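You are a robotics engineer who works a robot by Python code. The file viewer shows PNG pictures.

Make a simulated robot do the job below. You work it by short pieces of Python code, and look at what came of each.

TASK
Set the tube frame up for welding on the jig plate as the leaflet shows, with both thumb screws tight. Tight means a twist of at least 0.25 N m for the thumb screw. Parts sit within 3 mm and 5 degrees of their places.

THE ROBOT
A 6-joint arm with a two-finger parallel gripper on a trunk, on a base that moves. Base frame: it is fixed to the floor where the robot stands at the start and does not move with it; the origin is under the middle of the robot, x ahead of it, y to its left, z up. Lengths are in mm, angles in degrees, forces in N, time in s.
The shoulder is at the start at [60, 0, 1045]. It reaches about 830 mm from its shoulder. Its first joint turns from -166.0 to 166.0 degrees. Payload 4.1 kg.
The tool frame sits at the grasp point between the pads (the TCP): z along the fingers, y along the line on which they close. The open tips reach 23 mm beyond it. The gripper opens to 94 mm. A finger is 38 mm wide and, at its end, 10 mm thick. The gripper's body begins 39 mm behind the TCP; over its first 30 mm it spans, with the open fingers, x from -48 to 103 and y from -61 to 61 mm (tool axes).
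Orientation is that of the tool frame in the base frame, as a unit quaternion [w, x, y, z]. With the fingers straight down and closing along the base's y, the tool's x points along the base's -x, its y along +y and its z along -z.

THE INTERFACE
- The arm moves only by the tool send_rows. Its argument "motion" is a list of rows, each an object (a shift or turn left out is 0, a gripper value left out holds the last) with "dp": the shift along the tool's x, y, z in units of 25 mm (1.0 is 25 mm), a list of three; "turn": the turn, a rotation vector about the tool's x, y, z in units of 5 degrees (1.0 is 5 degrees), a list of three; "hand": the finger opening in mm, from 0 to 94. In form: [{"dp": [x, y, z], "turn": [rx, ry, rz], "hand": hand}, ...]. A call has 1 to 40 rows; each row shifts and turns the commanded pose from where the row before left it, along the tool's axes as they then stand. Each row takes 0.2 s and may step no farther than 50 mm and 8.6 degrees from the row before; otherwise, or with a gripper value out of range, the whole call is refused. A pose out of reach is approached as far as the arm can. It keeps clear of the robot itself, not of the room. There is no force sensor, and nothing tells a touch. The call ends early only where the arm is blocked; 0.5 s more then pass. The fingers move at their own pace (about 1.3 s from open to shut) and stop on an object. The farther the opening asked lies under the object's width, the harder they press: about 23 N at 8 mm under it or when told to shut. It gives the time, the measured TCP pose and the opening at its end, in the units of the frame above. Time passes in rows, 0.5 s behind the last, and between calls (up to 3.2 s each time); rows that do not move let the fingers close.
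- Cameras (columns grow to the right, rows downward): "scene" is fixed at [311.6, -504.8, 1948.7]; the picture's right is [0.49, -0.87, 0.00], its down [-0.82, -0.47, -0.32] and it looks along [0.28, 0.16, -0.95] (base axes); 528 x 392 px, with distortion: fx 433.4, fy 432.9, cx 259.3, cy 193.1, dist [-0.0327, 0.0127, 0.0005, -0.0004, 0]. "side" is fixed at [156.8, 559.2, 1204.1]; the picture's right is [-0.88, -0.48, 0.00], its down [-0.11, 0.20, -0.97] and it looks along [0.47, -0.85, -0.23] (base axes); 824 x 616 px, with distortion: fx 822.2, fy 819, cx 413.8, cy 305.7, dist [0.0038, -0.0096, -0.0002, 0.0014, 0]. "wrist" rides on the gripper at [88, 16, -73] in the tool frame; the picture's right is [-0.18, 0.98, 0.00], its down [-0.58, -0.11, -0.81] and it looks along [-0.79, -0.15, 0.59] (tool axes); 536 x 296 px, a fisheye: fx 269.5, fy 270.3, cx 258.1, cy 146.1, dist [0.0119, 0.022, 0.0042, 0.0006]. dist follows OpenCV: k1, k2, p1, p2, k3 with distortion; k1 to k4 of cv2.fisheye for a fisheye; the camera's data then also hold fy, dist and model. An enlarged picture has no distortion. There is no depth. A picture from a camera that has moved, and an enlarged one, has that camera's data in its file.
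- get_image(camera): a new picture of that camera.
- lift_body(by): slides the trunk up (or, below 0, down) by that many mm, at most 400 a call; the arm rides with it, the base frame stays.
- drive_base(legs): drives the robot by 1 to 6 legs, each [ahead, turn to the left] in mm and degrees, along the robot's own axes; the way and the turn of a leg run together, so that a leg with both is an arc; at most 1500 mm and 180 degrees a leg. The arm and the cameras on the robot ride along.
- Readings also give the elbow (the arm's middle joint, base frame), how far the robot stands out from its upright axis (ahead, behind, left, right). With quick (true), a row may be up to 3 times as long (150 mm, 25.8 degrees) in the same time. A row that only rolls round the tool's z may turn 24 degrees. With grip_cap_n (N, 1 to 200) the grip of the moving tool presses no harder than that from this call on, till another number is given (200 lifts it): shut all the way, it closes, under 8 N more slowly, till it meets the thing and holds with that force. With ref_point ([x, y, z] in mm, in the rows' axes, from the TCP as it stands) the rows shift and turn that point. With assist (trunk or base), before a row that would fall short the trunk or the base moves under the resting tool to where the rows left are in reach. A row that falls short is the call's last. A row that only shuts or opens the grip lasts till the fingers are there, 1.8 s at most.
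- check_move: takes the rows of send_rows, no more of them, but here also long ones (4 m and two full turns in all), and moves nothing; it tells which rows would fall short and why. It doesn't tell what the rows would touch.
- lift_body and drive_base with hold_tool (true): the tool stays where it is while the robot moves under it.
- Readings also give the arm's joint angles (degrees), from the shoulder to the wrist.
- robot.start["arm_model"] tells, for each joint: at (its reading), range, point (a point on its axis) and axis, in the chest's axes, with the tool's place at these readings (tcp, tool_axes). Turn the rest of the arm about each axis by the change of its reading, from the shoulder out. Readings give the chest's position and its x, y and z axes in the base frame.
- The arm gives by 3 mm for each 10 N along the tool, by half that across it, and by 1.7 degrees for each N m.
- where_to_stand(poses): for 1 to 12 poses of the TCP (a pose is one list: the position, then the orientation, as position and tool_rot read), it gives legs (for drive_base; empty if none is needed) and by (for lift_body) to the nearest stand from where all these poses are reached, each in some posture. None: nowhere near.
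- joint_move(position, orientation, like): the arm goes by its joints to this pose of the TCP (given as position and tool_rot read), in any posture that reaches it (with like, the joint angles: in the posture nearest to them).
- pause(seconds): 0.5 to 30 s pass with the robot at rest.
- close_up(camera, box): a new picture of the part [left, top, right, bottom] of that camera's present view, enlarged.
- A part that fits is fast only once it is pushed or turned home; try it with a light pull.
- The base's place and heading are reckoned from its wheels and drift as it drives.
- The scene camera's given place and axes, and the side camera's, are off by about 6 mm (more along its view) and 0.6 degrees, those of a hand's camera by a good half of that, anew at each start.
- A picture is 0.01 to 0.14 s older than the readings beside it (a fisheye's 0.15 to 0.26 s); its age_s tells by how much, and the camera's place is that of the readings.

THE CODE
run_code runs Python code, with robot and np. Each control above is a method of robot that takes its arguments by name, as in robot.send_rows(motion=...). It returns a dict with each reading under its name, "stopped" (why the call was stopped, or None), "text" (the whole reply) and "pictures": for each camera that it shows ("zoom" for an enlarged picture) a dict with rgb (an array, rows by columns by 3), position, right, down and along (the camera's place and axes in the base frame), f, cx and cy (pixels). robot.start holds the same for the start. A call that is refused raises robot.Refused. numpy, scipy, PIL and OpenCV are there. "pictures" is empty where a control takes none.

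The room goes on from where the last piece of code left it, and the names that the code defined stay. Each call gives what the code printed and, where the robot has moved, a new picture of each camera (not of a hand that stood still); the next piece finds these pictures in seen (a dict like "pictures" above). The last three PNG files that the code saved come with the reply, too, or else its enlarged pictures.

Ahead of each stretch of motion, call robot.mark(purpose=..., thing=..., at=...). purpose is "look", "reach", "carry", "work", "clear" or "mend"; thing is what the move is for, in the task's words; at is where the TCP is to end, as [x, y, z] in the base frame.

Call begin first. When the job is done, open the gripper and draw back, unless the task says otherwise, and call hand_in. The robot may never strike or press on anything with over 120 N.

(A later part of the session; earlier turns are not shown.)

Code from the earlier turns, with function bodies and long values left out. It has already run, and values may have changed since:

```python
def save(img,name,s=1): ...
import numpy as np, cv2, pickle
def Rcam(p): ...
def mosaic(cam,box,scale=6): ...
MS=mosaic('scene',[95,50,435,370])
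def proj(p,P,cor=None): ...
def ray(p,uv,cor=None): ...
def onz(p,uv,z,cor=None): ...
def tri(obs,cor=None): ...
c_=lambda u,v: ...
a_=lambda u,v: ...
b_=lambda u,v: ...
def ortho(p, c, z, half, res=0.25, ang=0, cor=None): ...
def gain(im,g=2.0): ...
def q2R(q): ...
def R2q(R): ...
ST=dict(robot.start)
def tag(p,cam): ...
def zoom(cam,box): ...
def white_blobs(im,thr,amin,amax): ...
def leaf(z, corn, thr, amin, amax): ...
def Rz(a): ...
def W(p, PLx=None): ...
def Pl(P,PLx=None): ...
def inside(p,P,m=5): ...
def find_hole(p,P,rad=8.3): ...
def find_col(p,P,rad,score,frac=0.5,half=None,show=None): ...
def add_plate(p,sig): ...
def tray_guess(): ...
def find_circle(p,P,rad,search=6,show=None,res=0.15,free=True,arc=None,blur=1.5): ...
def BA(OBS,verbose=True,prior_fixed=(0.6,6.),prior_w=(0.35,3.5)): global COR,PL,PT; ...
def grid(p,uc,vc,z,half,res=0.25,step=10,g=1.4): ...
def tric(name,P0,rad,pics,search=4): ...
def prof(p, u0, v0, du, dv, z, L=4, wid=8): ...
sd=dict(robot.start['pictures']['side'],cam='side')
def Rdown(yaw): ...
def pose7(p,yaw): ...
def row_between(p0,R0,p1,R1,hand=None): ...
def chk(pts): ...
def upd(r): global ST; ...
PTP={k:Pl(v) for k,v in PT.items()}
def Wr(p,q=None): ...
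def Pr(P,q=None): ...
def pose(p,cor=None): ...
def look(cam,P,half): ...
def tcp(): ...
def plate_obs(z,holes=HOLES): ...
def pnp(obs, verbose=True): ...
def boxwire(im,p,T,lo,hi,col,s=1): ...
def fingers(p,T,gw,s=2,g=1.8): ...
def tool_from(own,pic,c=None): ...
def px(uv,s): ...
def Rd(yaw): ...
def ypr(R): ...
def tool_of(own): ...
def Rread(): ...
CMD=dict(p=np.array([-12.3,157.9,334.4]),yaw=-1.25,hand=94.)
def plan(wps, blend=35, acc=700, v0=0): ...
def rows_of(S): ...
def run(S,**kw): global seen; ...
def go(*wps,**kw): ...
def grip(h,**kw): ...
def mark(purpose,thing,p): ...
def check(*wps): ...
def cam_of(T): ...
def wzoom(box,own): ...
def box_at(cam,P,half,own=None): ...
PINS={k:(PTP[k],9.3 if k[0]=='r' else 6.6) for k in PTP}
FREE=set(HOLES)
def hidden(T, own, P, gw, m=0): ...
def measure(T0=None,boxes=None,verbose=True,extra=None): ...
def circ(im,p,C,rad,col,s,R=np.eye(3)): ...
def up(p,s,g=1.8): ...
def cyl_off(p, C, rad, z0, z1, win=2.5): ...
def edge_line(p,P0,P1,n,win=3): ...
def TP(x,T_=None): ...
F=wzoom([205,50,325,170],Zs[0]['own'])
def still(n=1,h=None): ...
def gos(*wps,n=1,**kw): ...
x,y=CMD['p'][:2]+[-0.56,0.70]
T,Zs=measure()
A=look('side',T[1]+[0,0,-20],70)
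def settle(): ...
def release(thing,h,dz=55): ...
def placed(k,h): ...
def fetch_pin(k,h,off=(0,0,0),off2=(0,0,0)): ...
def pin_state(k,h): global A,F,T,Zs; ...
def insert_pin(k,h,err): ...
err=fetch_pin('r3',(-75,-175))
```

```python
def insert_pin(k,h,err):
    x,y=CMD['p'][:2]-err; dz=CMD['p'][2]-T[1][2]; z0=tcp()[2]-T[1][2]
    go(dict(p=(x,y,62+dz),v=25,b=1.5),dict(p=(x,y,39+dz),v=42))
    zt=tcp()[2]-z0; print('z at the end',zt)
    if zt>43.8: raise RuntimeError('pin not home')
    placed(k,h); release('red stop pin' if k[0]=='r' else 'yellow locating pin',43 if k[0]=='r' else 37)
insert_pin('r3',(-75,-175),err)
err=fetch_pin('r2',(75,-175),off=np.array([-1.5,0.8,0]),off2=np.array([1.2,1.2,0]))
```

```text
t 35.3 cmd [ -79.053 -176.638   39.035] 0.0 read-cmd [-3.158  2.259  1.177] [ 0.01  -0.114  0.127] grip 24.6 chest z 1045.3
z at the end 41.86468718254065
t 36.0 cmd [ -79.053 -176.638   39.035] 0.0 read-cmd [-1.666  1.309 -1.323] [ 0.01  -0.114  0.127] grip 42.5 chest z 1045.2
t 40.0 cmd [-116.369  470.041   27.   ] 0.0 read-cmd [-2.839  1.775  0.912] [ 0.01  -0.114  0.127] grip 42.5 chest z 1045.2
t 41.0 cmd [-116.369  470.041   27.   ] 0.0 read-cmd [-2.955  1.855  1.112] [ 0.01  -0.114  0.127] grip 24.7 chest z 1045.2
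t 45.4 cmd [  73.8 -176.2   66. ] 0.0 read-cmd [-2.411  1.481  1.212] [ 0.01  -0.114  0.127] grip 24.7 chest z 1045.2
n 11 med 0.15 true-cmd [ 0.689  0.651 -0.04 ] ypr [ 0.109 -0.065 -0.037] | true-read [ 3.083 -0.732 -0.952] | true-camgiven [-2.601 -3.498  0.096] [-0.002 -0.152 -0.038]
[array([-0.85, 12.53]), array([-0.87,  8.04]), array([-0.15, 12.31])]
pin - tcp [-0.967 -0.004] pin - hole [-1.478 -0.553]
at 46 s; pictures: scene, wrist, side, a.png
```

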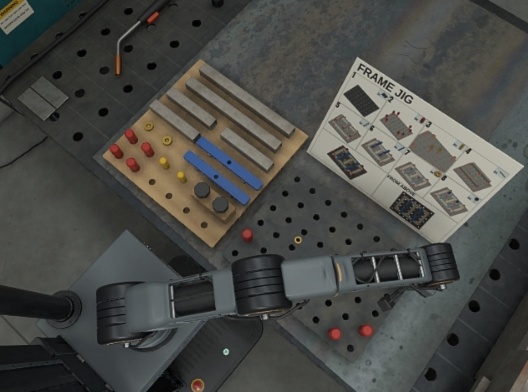

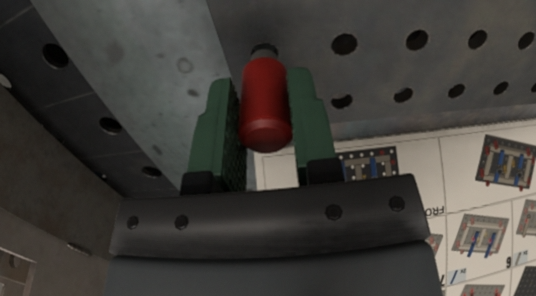

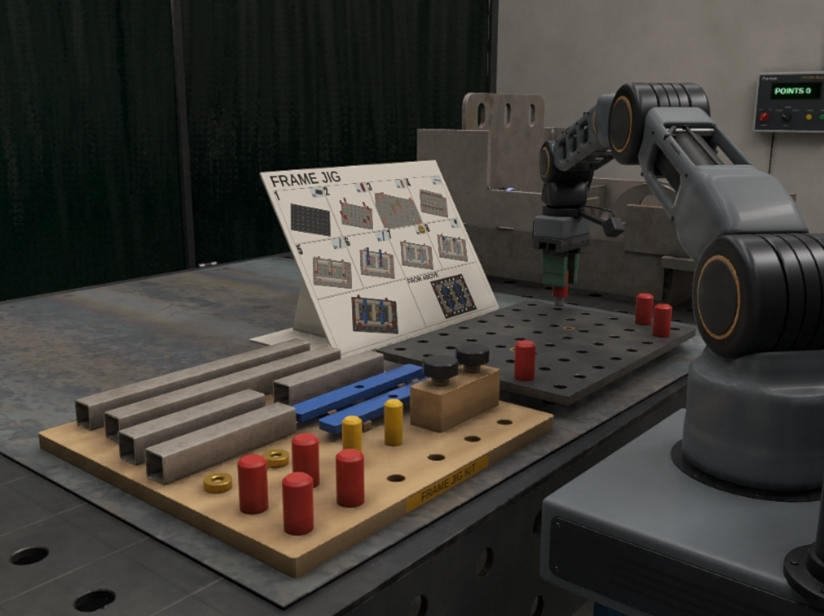

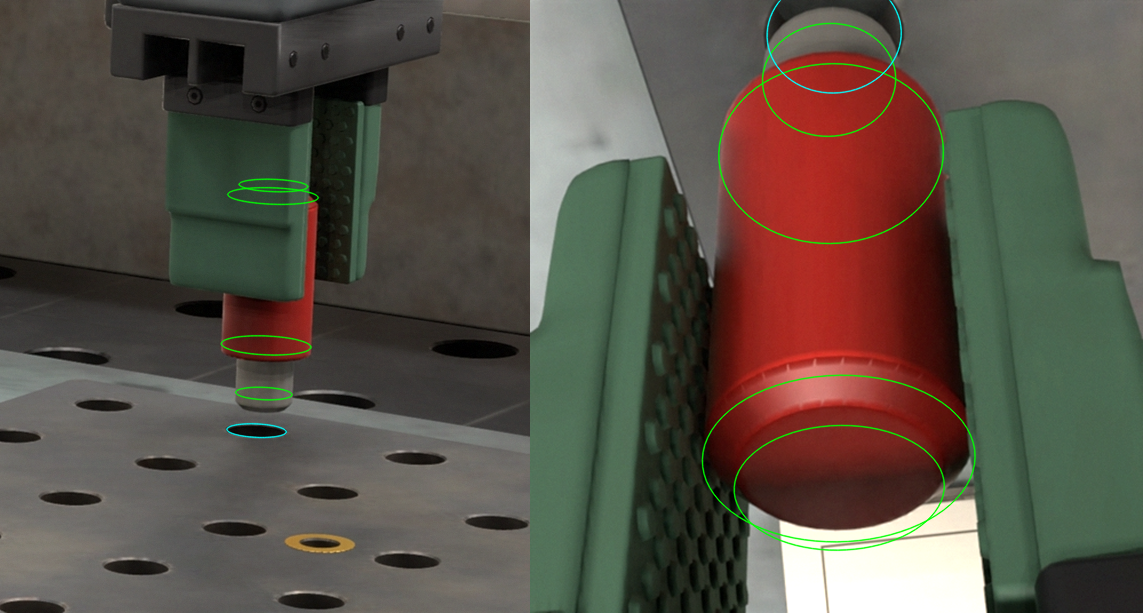

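```python
def tip_height(C):
    t=pose(A)[1]; d=t-np.append(C,t[2]); d/=np.linalg.norm(d); n=np.array([-d[1],d[0],0]); P=np.append(C,T[1][2]-41)+d*SHR
    return T[1][2]-41+edge_line(A,P-n*1.5,P+n*1.5,(0,0,1),4)
def insert_pin(k,h,err):
    global SHR
    SHR=12.2 if k[0]=='r' else 9.2
    sh=tip_height(np.array(h)+err); print('shoulder below tcp',T[1][2]-sh)
    x,y=CMD['p'][:2]-err; zc=CMD['p'][2]; z0=tcp()[2]
    go(dict(p=(x,y,zc-sh+21),v=25,b=1.5),dict(p=(x,y,zc-sh-2),v=42))
    gap=sh-(z0-tcp()[2]); print('gap at the end',gap)
    if gap>3: raise RuntimeError('pin not home')
    placed(k,h); release('red stop pin' if k[0]=='r' else 'yellow locating pin',43 if k[0]=='r' else 37)
insert_pin('r2',(75,-175),err)
err=fetch_pin('r1',(125,-125),off=np.array([-0.5,0.8,0]),off2=np.array([0.7,0.7,0]))
```

```text
shoulder below tcp 43.11
t 47.0 cmd [  75.278 -175.647   41.15 ] 0.0 read-cmd [-2.37   0.39   1.262] [-0.208 -0.249  0.127] grip 24.7 chest z 1045.3
gap at the end -1.6498581927944542
t 48.0 cmd [  75.278 -175.647   41.15 ] 0.0 read-cmd [-2.986  0.99  -0.238] [0.104 0.124 0.013] grip 42.7 chest z 1045.2
t 52.4 cmd [-117.361  531.978   27.   ] 0.0 read-cmd [-2.8    0.33  -2.088] [0.104 0.124 0.013] grip 42.7 chest z 1045.3
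t 53.4 cmd [-117.361  531.978   27.   ] 0.0 read-cmd [-3.103  0.885 -0.988] [0.104 0.124 0.013] grip 24.4 chest z 1045.2
t 57.8 cmd [ 124.3 -125.7   66. ] 0.0 read-cmd [-3.083  2.037 -0.988] [0.104 0.124 0.013] grip 24.4 chest z 1045.2
n 5 med 0.08 true-cmd [ 0.441  1.066 -0.876] ypr [ 0.234 -0.041 -0.031] | true-read [ 3.444 -1.087 -0.188] | true-camgiven [-2.875 -2.195  1.232] [0.162 0.109 0.015]
[array([ 0.23, 12.59]), array([0.05, 7.76]), array([-0.04, 12.29])]
pin - tcp [ 0.324 -0.087] pin - hole [0.066 0.279]
at 58 s; pictures: scene, wrist, side, a.png
```

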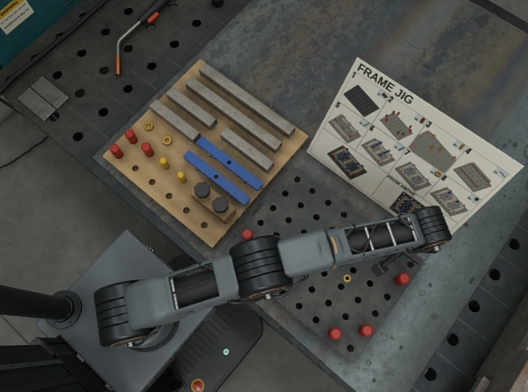

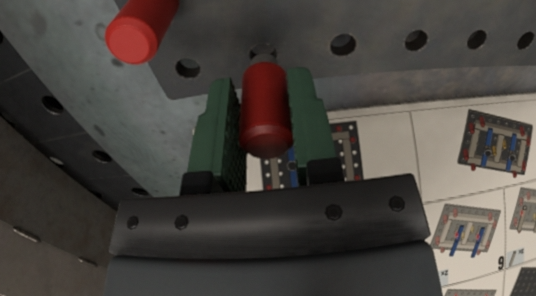

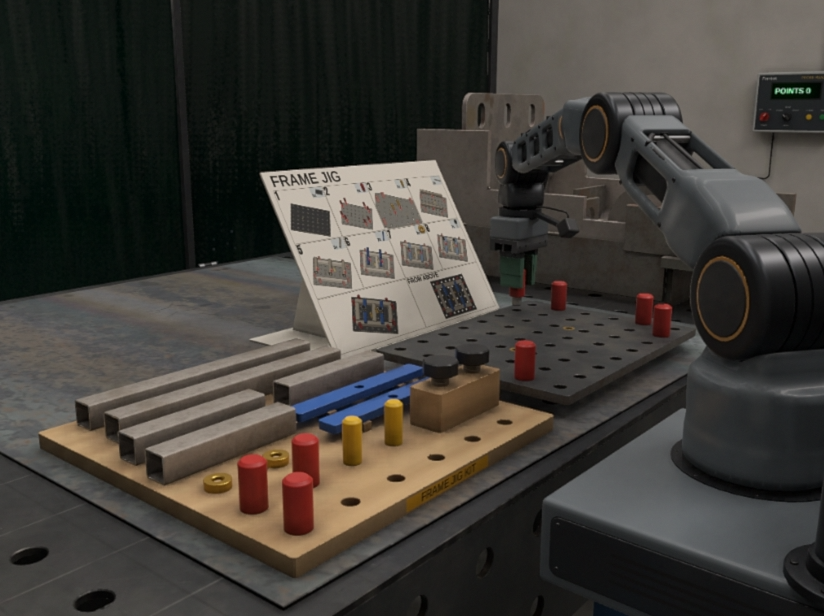

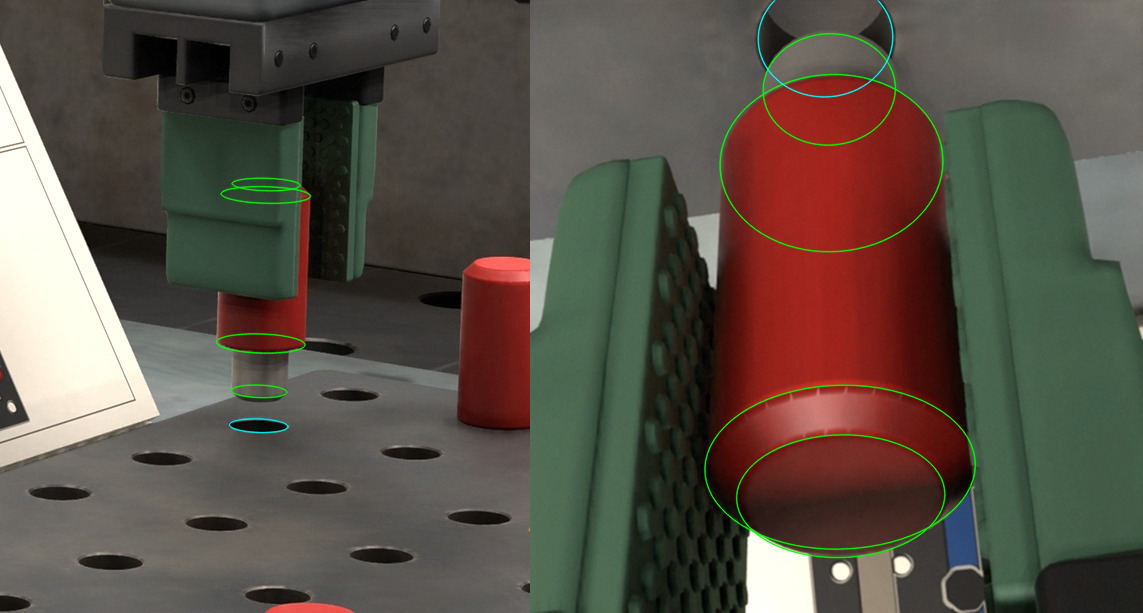

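```python
insert_pin('r1',(125,-125),err)
err=fetch_pin('r0',(125,125),off=np.array([-0.3,0.8,0]),off2=np.array([0.5,0.7,0]))
```

```text
shoulder below tcp 40.739999999999995
t 59.6 cmd [ 124.234 -125.979   39.616] 0.0 read-cmd [-3.367  1.44  -0.703] [-0.114 -0.01   0.013] grip 24.4 chest z 1045.3
gap at the end -2.0155230870077823
t 60.5 cmd [ 124.234 -125.979   39.616] 0.0 read-cmd [-1.869 -1.236 -0.503] [-0.114 -0.01   0.013] grip 42.6 chest z 1045.2
t 65.2 cmd [-117.556  593.893   27.   ] 0.0 read-cmd [-5.584  1.691 -0.488] [-0.114 -0.01   0.013] grip 42.6 chest z 1045.2
t 65.9 cmd [-117.556  593.893   27.   ] 0.0 read-cmd [-5.7    1.772 -0.488] [-0.114 -0.01   0.013] grip 24.8 chest z 1045.2
t 69.7 cmd [124.5 124.3  66. ] 0.0 read-cmd [-3.849  0.788 -1.288] [-0.114 -0.01   0.013] grip 24.7 chest z 1045.3
n 10 med 0.08 true-cmd [-0.352  0.668 -1.545] ypr [-0.07  -0.146 -0.081] | true-read [ 3.434 -0.335 -0.257] | true-camgiven [-2.984 -3.506  1.427] [ 0.08  -0.143 -0.063]
[array([ 1.61, 12.35]), array([1.62, 7.9 ]), array([ 0.11, 11.96])]
pin - tcp [ 2.229 -0.223] pin - hole [ 1.377 -0.255]
at 70 s; pictures: scene, wrist, side, a.png
```

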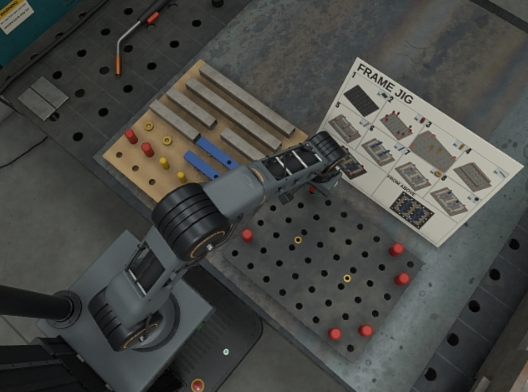

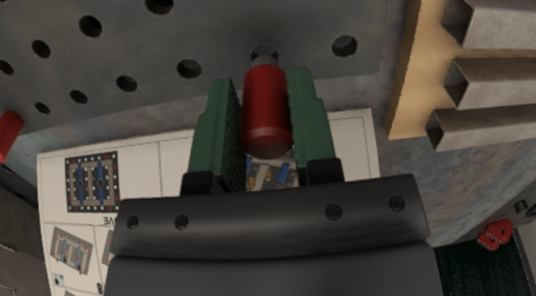

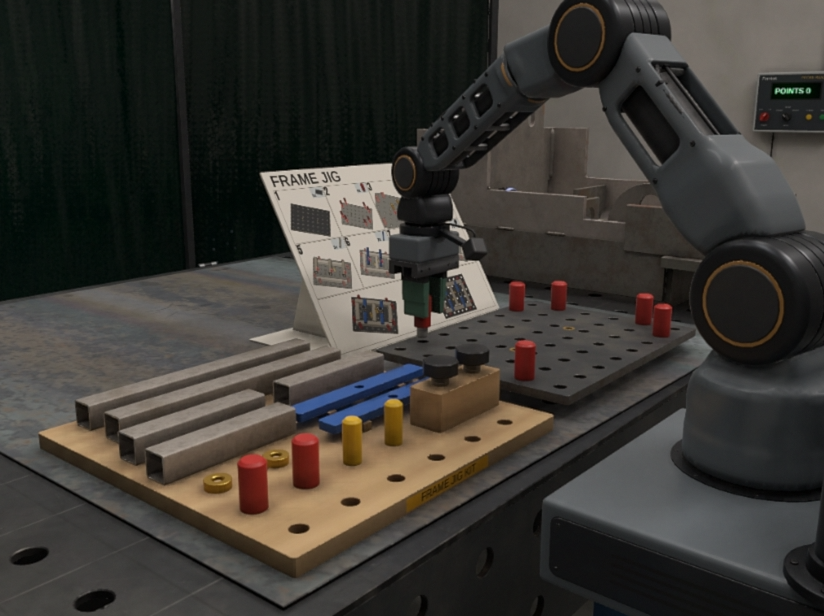

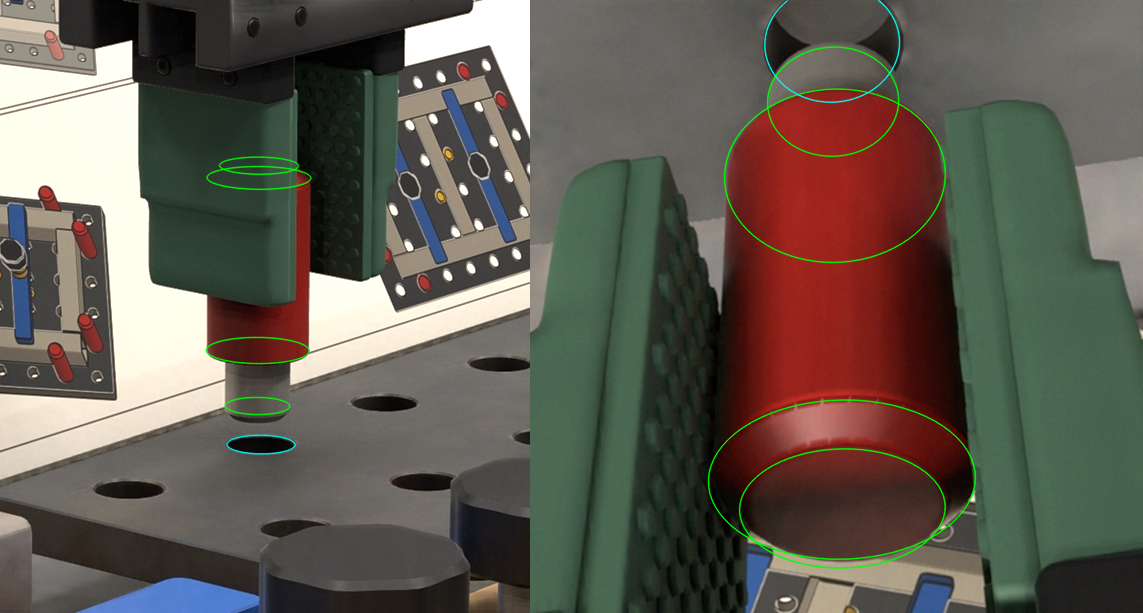

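```python
insert_pin('r0',(125,125),err)
err=fetch_pin('r7',(75,175),off=np.array([-1.0,0.9,0]),off2=np.array([0,0.6,-0.8]))
```

```text
shoulder below tcp 41.61
t 71.3 cmd [123.123 124.555  41.155] 0.0 read-cmd [-4.314  0.606  0.458] [-0.228 -0.02  -0.102] grip 24.7 chest z 1045.3
gap at the end -0.25451706781011296
t 72.0 cmd [123.123 124.555  41.155] 0.0 read-cmd [-1.924  2.562 -1.842] [-0.114 -0.01   0.013] grip 42.7 chest z 1045.2
t 75.2 cmd [-60.843 531.847  27.   ] 0.0 read-cmd [-2.958  1.786 -1.388] [-0.114 -0.01  -0.216] grip 42.7 chest z 1045.3
t 76.2 cmd [-60.843 531.847  27.   ] 0.0 read-cmd [-2.895  2.001 -1.388] [-0.114 -0.01  -0.216] grip 24.4 chest z 1045.2
t 79.5 cmd [ 75.  174.4  66.8] 0.0 read-cmd [-3.188 -0.507 -2.288] [-0.114 -0.01  -0.216] grip 24.4 chest z 1045.2
n 14 med 0.15 true-cmd [ 0.325 -0.466 -1.781] ypr [-0.156 -0.079 -0.096] | true-read [3.496 0.139 0.507] | true-camgiven [-2.792 -1.719  1.578] [-0.068  0.053 -0.016]
[array([-0.22, 12.44]), array([-0.18,  7.84]), array([-0.3 , 12.31])]
pin - tcp [-0.053 -0.29 ] pin - hole [ 0.273 -1.357]
at 80 s; pictures: scene, wrist, side, a.png
```

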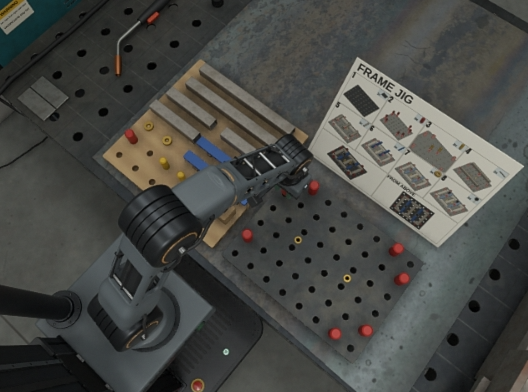

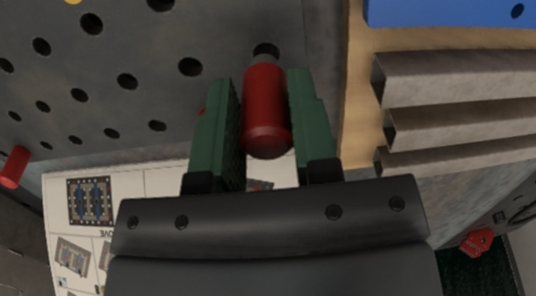

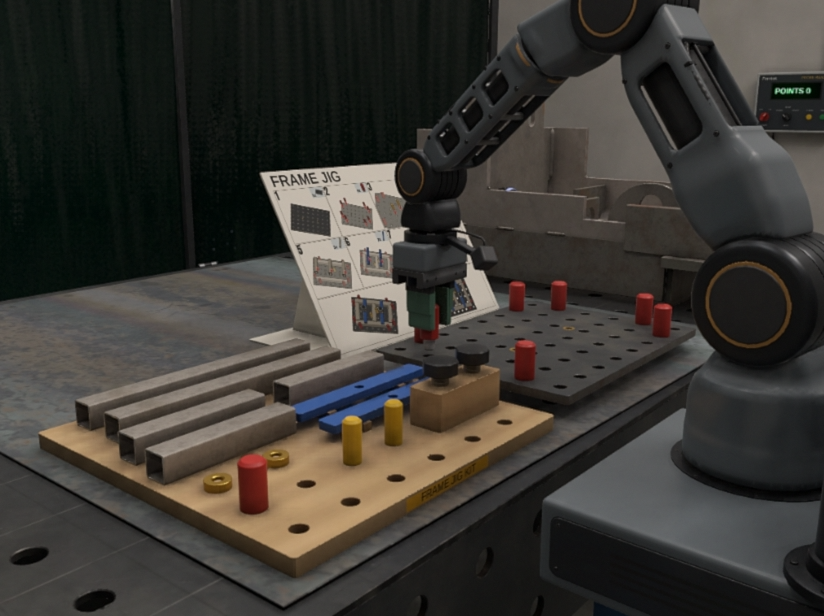

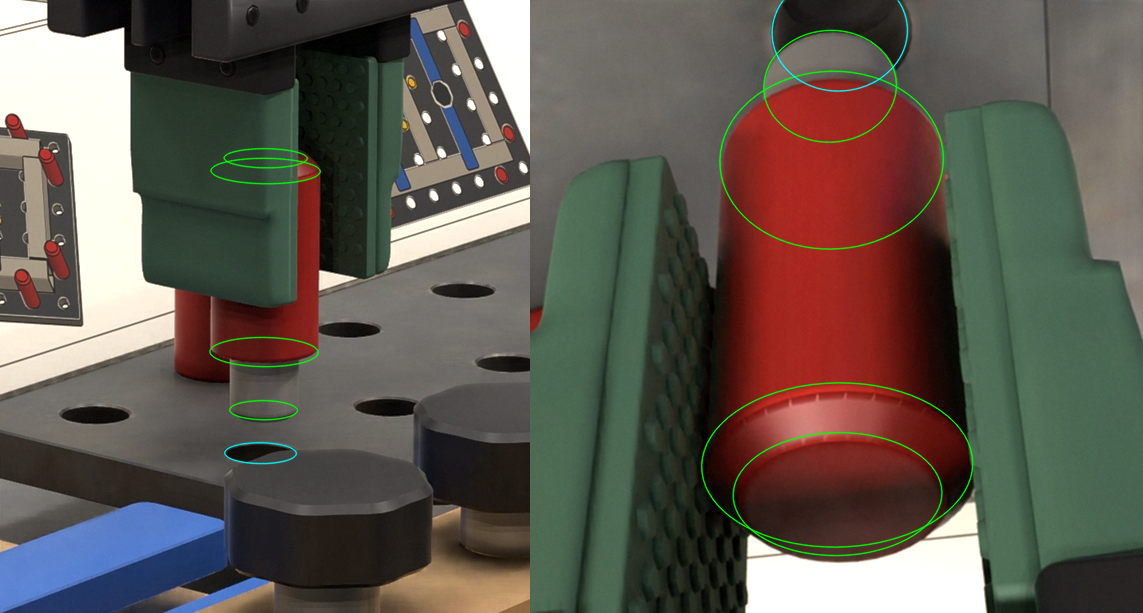

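```python
insert_pin('r7',(75,175),err)
err=fetch_pin('r6',(-125,125),off=np.array([-0.6,0.9,-0.8]),off2=np.array([0.3,0,-0.8]))
```

```text
shoulder below tcp 40.14
t 81.1 cmd [ 74.727 175.757  39.921] 0.0 read-cmd [-2.249  1.203 -1.109] [-0.248  0.208 -0.102] grip 24.4 chest z 1045.3
gap at the end -0.8210234306951492
t 82.0 cmd [ 74.727 175.757  39.921] 0.0 read-cmd [-2.194  2.026 -1.109] [-0.104 -0.124  0.013] grip 42.5 chest z 1045.2
t 85.2 cmd [-61.212 593.844  27.8  ] 0.0 read-cmd [-3.174  1.058 -0.888] [-0.104 -0.124 -0.102] grip 42.5 chest z 1045.2
t 86.2 cmd [-61.212 593.844  27.8  ] 0.0 read-cmd [-3.406  1.22  -1.288] [ 0.01  -0.114 -0.102] grip 24.6 chest z 1045.2
t 89.7 cmd [-125.3  125.    66.8] 0.0 read-cmd [-1.768  1.131 -0.088] [-0.104 -0.124 -0.102] grip 24.6 chest z 1045.2
n 13 med 0.15 true-cmd [ 0.802 -0.612  0.832] ypr [-0.108 -0.34  -0.127] | true-read [ 3.268 -1.109  0.72 ] | true-camgiven [-3.332 -2.48   1.646] [-0.043 -0.219 -0.081]
[array([-0.39, 12.36]), array([-0.34,  7.85]), array([-0.28, 12.32])]
pin - tcp [-0.312 -0.236] pin - hole [ 0.19  -0.849]
at 90 s; pictures: scene, wrist, side, a.png
```

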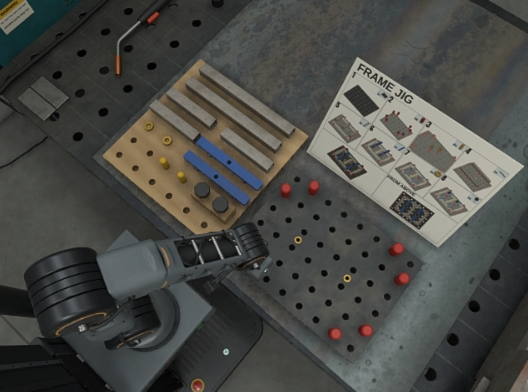

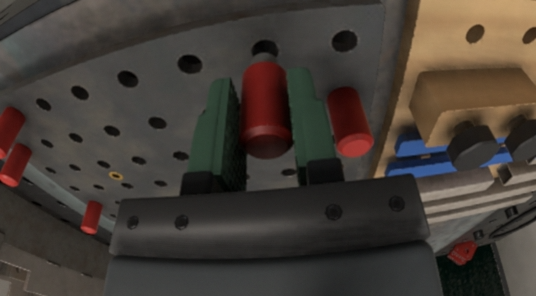

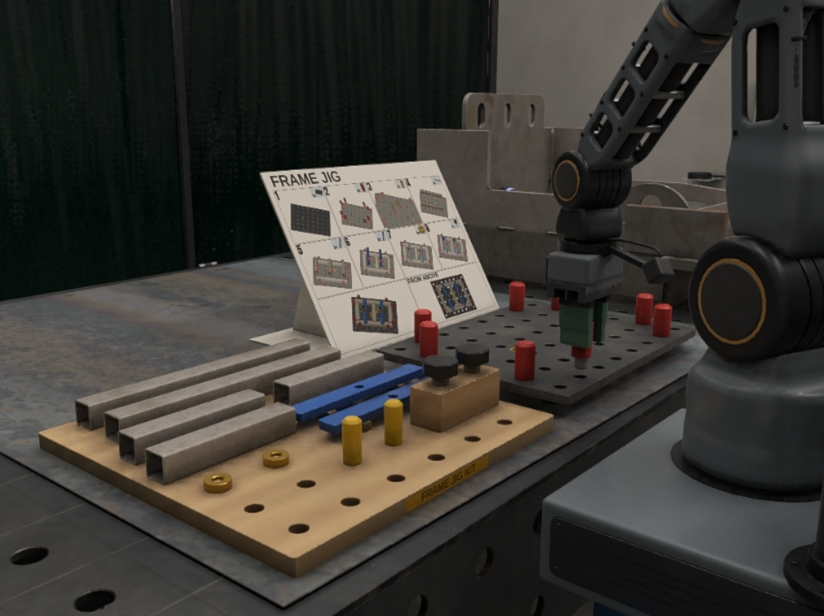

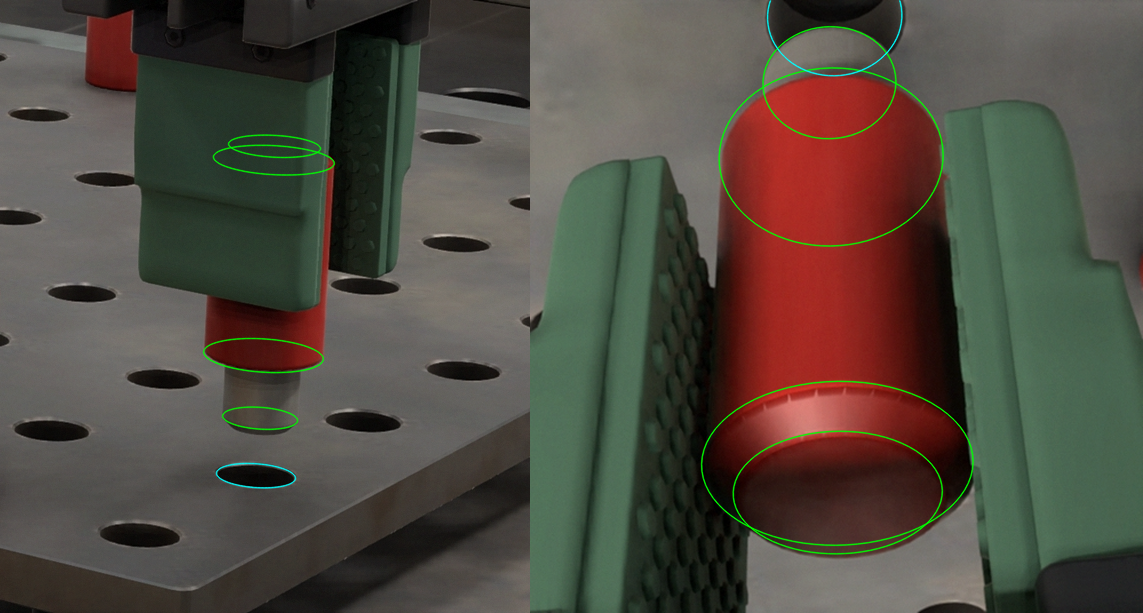

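```python
insert_pin('r6',(-125,125),err)
err=fetch_pin('y1',(25,-25),off=np.array([-0.3,0.7,-0.5]),off2=np.array([0.4,0.3,-0.5]))
```

```text
shoulder below tcp 40.68
t 91.3 cmd [-125.49   125.849   37.848] 0.0 read-cmd [-3.814  0.285  1.464] [-0.104 -0.124 -0.102] grip 24.6 chest z 1045.3
gap at the end -0.6478408181747497
t 92.3 cmd [-125.49   125.849   37.848] 0.0 read-cmd [-2.267  0.158  0.864] [ 0.02  -0.228 -0.102] grip 42.4 chest z 1045.2
t 94.9 cmd [-61.636 408.116  27.5  ] 0.0 read-cmd [-4.442  0.121  0.212] [ 0.114  0.01  -0.102] grip 37.3 chest z 1045.2
t 95.9 cmd [-61.636 408.116  27.5  ] 0.0 read-cmd [-4.316  0.55   0.312] [ 0.114  0.01  -0.102] grip 18.5 chest z 1045.2
t 99.4 cmd [ 24.6 -25.3  66.5] 0.0 read-cmd [-2.133  0.681  0.112] [ 0.114  0.01  -0.102] grip 18.5 chest z 1045.2
n 20 med 0.3 true-cmd [1.186 0.611 0.465] ypr [ 0.066 -0.126 -0.14 ] | true-read [ 3.123 -0.106  0.653] | true-camgiven [-3.759 -2.512  0.699] [ 0.001 -0.033 -0.1  ]
[array([0.57, 9.34]), array([0.83, 7.73]), array([-0.28,  8.78])]
pin - tcp [ 0.909 -0.419] pin - hole [ 1.696 -0.108]
at 100 s; pictures: scene, wrist, side, a.png
```

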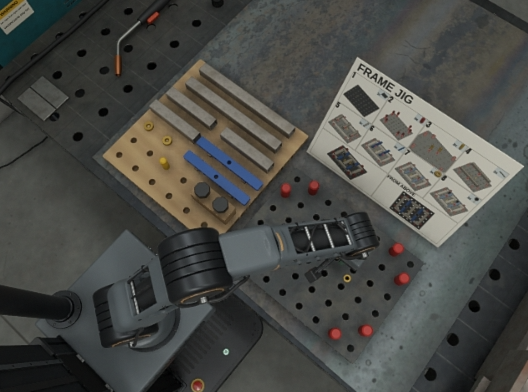

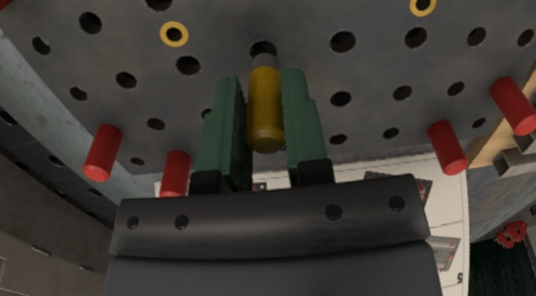

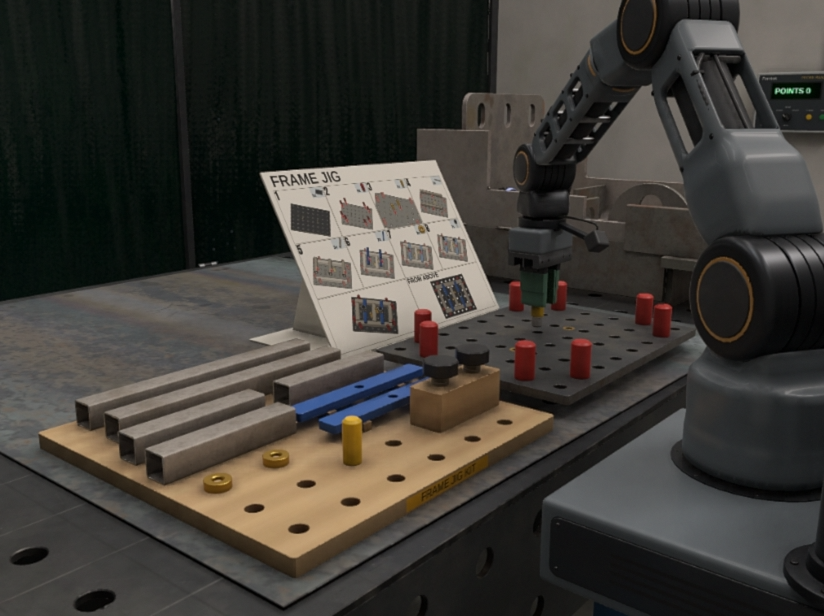

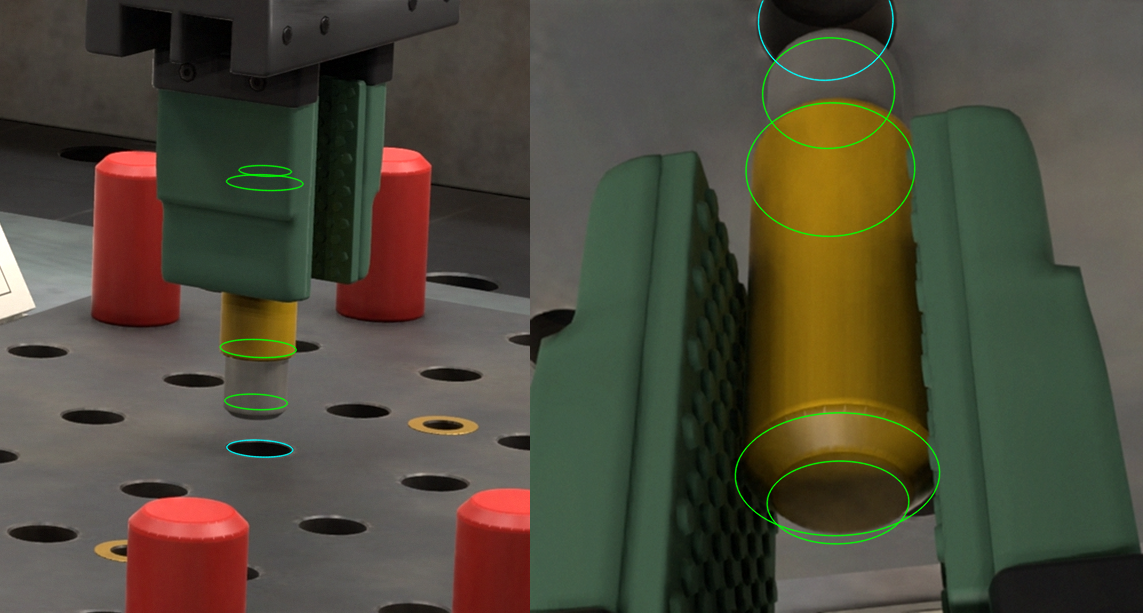

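```python
insert_pin('y1',(25,-25),np.array([1.55,0.3]))
err=fetch_pin('y0',(-25,25),off=np.array([-0.6,0.6,-0.2]),off2=np.array([0.6,0.3,0]))
```

```text
shoulder below tcp 42.03
t 100.9 cmd [ 23.05  -25.6    39.565] 0.0 read-cmd [-1.916  1.045  1.348] [ 0.114  0.01  -0.102] grip 18.5 chest z 1045.3
gap at the end -0.4646145561703605
t 101.7 cmd [ 23.05  -25.6    39.565] 0.0 read-cmd [-1.587 -0.216  0.148] [ 0.     0.    -0.102] grip 37.7 chest z 1045.2
t 105.1 cmd [-61.301 470.172  27.2  ] 0.0 read-cmd [-2.532  1.674 -1.188] [-0.01   0.114 -0.102] grip 37.7 chest z 1045.2
t 106.1 cmd [-61.301 470.172  27.2  ] 0.0 read-cmd [-2.631  1.656 -0.988] [ 0.     0.    -0.102] grip 18.3 chest z 1045.2
t 109.5 cmd [-25.6  24.7  66. ] 0.0 read-cmd [-3.946  0.743  1.312] [-0.01   0.114 -0.102] grip 18.3 chest z 1045.3
n 22 med 0.2 true-cmd [-0.217  0.279  0.828] ypr [-0.052 -0.225 -0.156] | true-read [ 3.631 -0.482 -0.484] | true-camgiven [-3.623 -2.434  1.473] [ 0.022 -0.15  -0.045]
[array([0.09, 9.9 ]), array([-0.15,  7.86]), array([-0.58,  8.96])]
pin - tcp [ 0.477 -0.659] pin - hole [-0.34 -0.68]
at 110 s; pictures: scene, wrist, side, a.png
```

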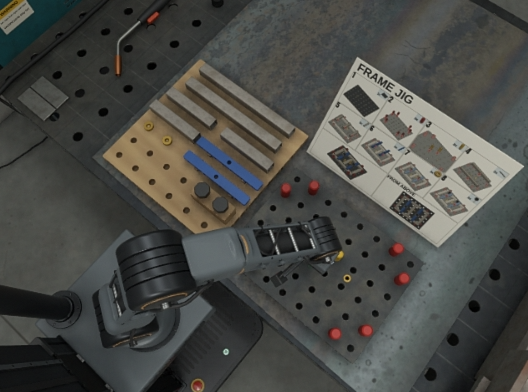

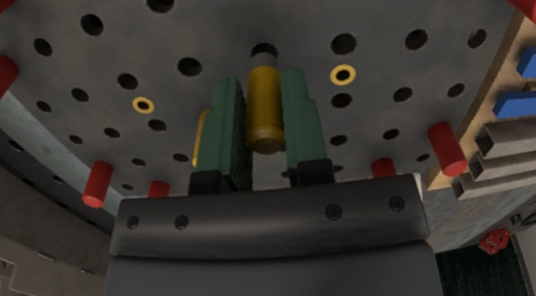

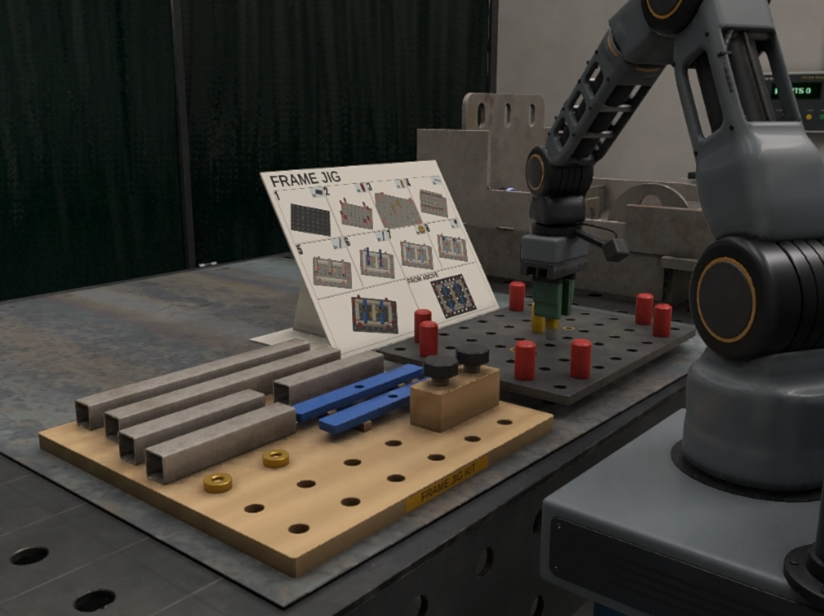

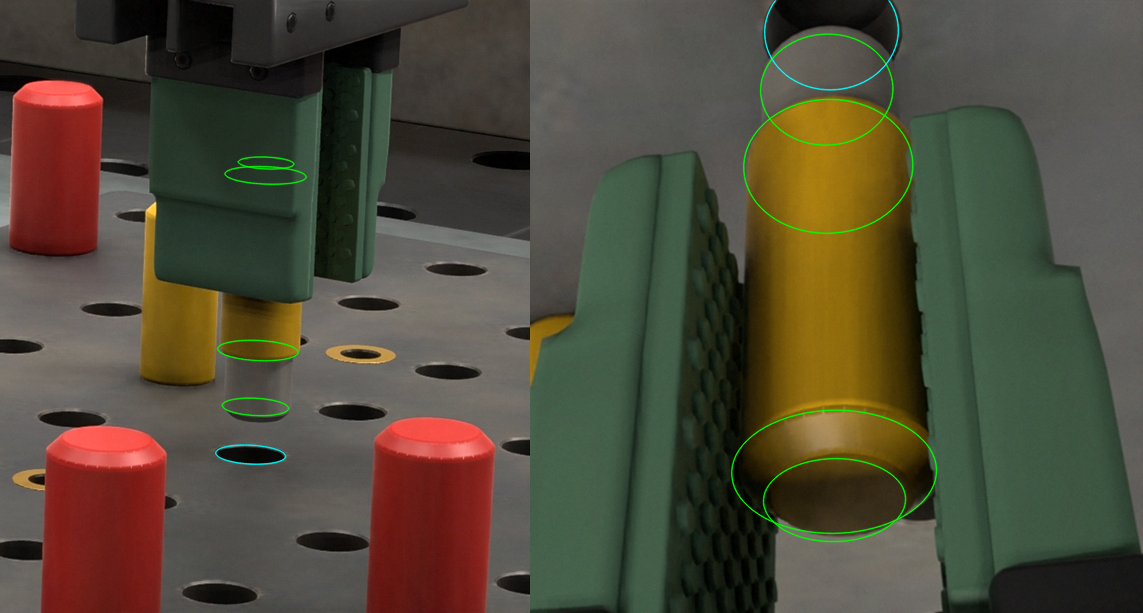

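```python
print('leaflet top left',tri([(MS,a_(788,18)),(sd,(261,171))]))
insert_pin('y0',(-25,25),np.array([-0.9,-0.1]))
c=CMD['p']
mark('reach','long tube',(164,430,13))
go(dict(p=(c[0],c[1],105)),dict(p=(164,429.5,105),yaw=90,hand=45),dict(p=(164,429.5,50)),blend=28)
settle()
print(ST['joint angles'],'tcp est',tcp()+[3.3,-0.6,0.5])
T=(CMD['R'],tcp()+[3.3,-0.6,0.5]); own=cam_of(T)
A=look('side',T[1]+[0,0,-10],70); F=wzoom([130,0,400,200],own)
save(fingers(A,T,45,1.3),'a.png'); im=fingers(F,T,45,2); boxwire(im,F,(np.eye(3),np.zeros(3)),(149,268,-14),(179,592,16),(0,255,0),2); save(im,'b.png')
```

```text
leaflet top left (array([363.029, 209.447, 235.521]), [0.12, 0.12])
shoulder below tcp 40.980000000000004
t 111.1 cmd [-24.7    24.8    38.152] 0.0 read-cmd [-3.326  0.104  1.761] [ 0.114  0.01  -0.102] grip 18.3 chest z 1045.5
gap at the end -1.5516490875064868
t 112.1 cmd [-24.7    24.8    38.152] 0.0 read-cmd [-2.61   0.64  -0.039] [ 0.114  0.01  -0.216] grip 37.6 chest z 1045.2
t 115.5 cmd [164.  429.5  50. ] 90.0 read-cmd [-2.46   0.692 -2.788] [-0.015  0.161 90.159] grip 45.8 chest z 1045.3
[-20.8, 47.2, 0.0, 69.5, 0.0, 63.4, -70.5] tcp est [164.697 429.261  48.212]
at 116 s; pictures: scene, wrist, side, a.png, b.png
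```

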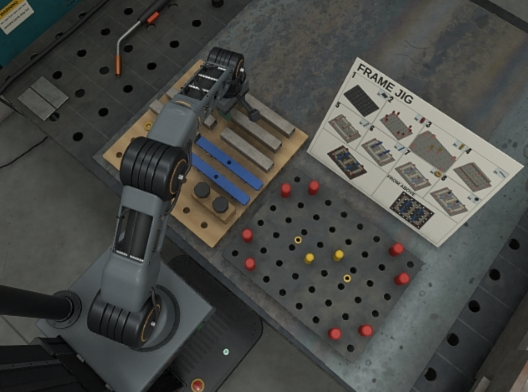

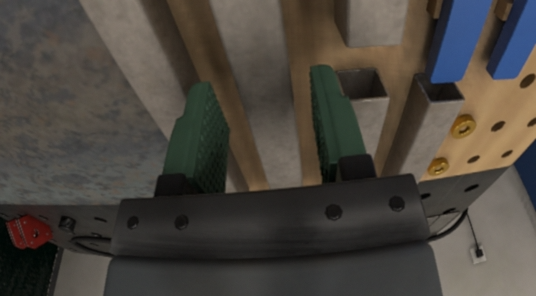

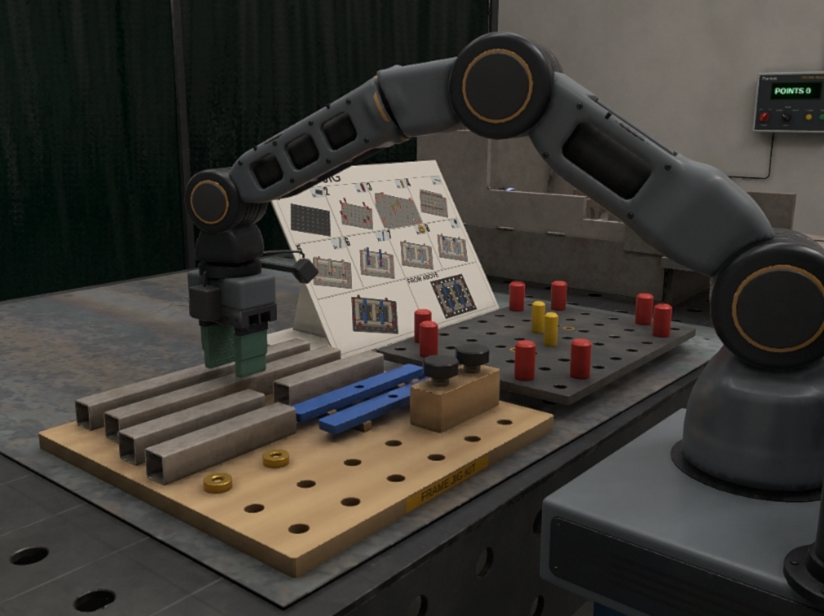

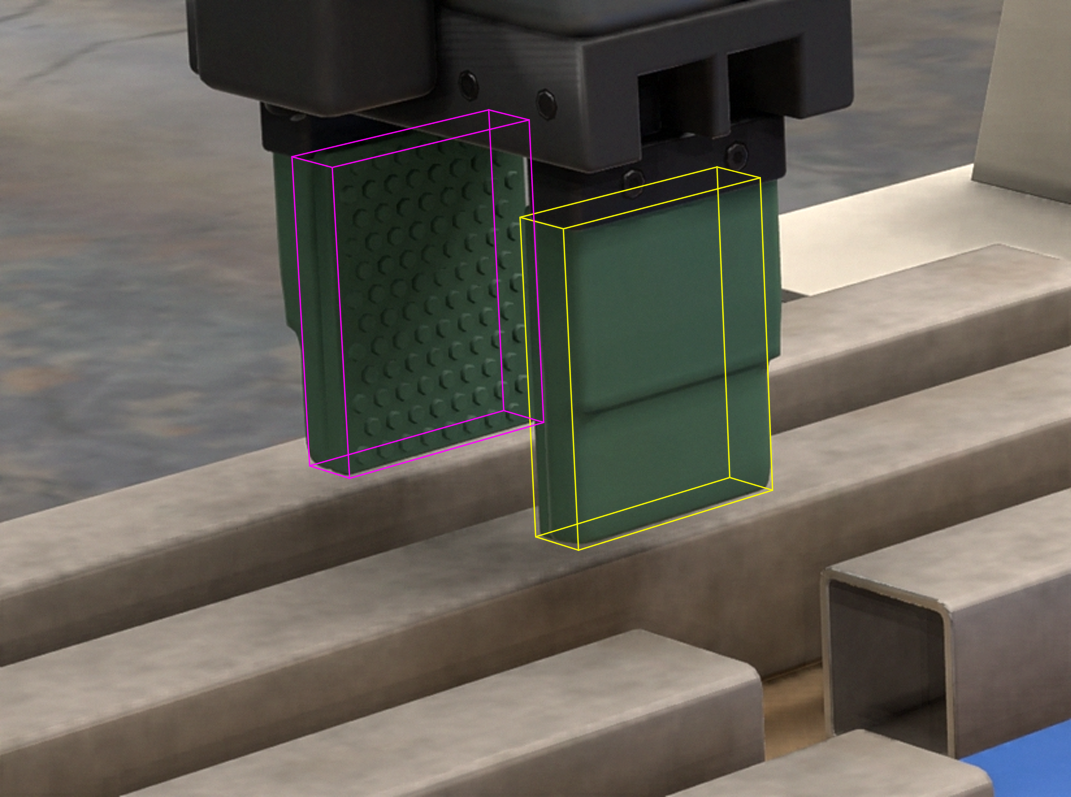

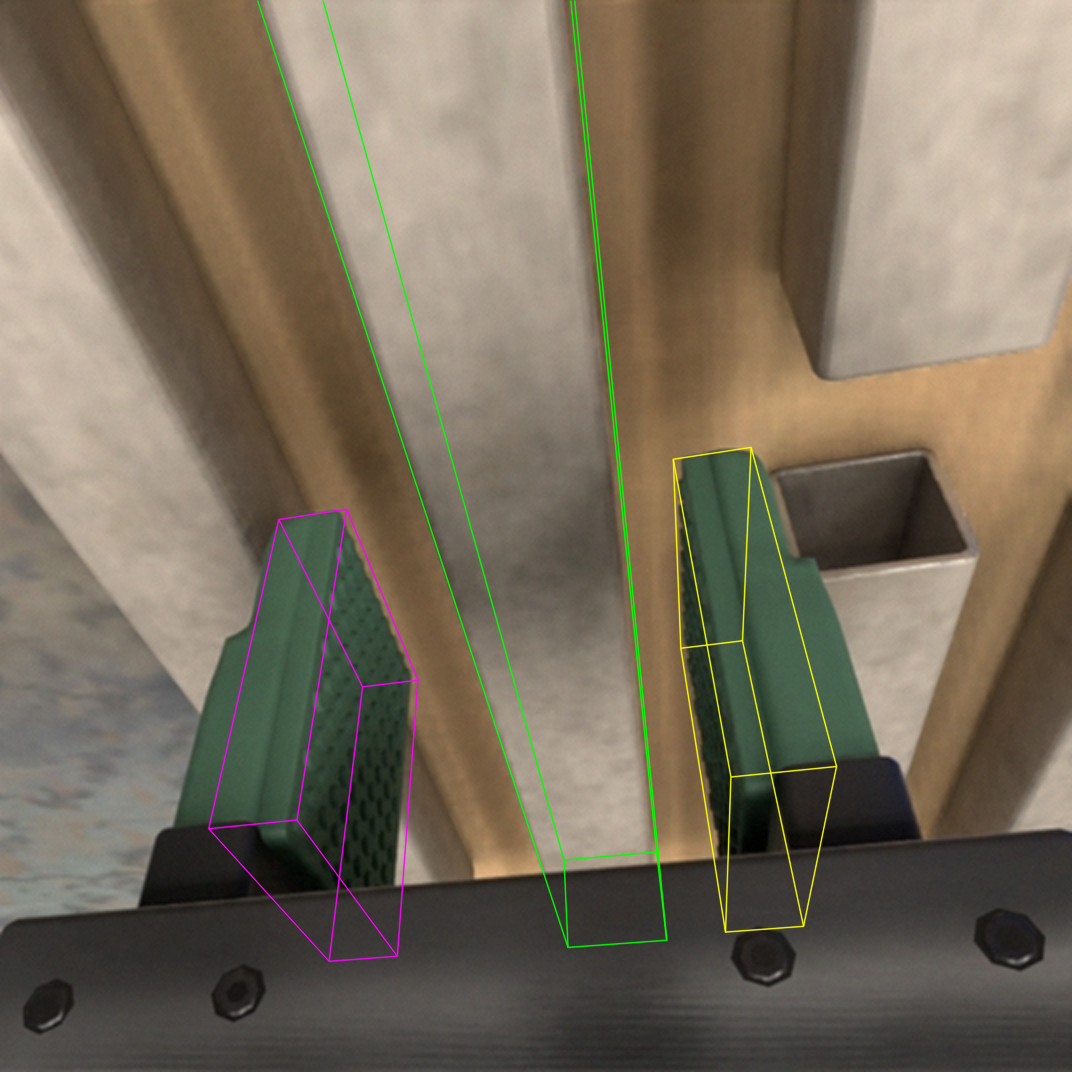

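```python
go(dict(p=(163.6,430,14.3),v=110))
grip(20); pick_read=tcp()+[3.3,-0.6,0.5]; print('pick at',pick_read)
mark('carry','long tube',(97,0,27))
go(dict(p=(163.6,430,30),v=70,b=5),dict(p=(163.6,430,108),v=200),dict(p=(95,0,108),v=220),dict(p=(95,0,82),v=150),blend=24,acc=500)
settle()
T,Zs=measure()
B1=look('scene',(95,-140,80),44); B2=look('scene',(95,150,80),44); A=look('side',(95,120,60),70)
def tube_wire(im,p,c,ax,L,s,col=(0,255,0),w=15,hh=15):
    boxwire(im,p,(Rz(ax),np.array(c,float)),(-L/2,-w,-hh),(L/2,w,hh),col,s)
ct=T[1]+[0,430-pick_read[1],1-pick_read[2]]; print('tube centre guess',ct)
for p,s,n in ((B1,2,'a'),(B2,2,'b'),(A,1.3,'c')):
    im=up(p,s,1.5); tube_wire(im,p,ct,90,324,s); save(im,n+'.png')
```

```text
t 117.0 cmd [163.6 430.   14.3] 90.0 read-cmd [-2.845  1.168  0.312] [ 0.     0.    90.086] grip 45.8 chest z 1045.2
t 118.0 cmd [163.6 430.   14.3] 90.0 read-cmd [-2.684  1.4    0.212] [ 0.     0.    90.086] grip 29.9 chest z 1045.2
pick at [164.216 430.8    15.012]
t 121.6 cmd [95.  0. 82.] 90.0 read-cmd [-2.456 -0.191 -0.788] [ 0.073  0.088 90.086] grip 29.9 chest z 1045.2
n 13 med 0.23 true-cmd [ 0.286  0.705 -0.139] ypr [ 0.22   0.057 90.019] | true-read [2.599 0.565 0.549] | true-camgiven [ 5.467 -6.859  1.382] [-0.008  0.082 90.18 ]
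tube centre guess [95.286 -0.095 67.849]
at 122 s; pictures: scene, wrist, side, a.png, b.png, c.png
```

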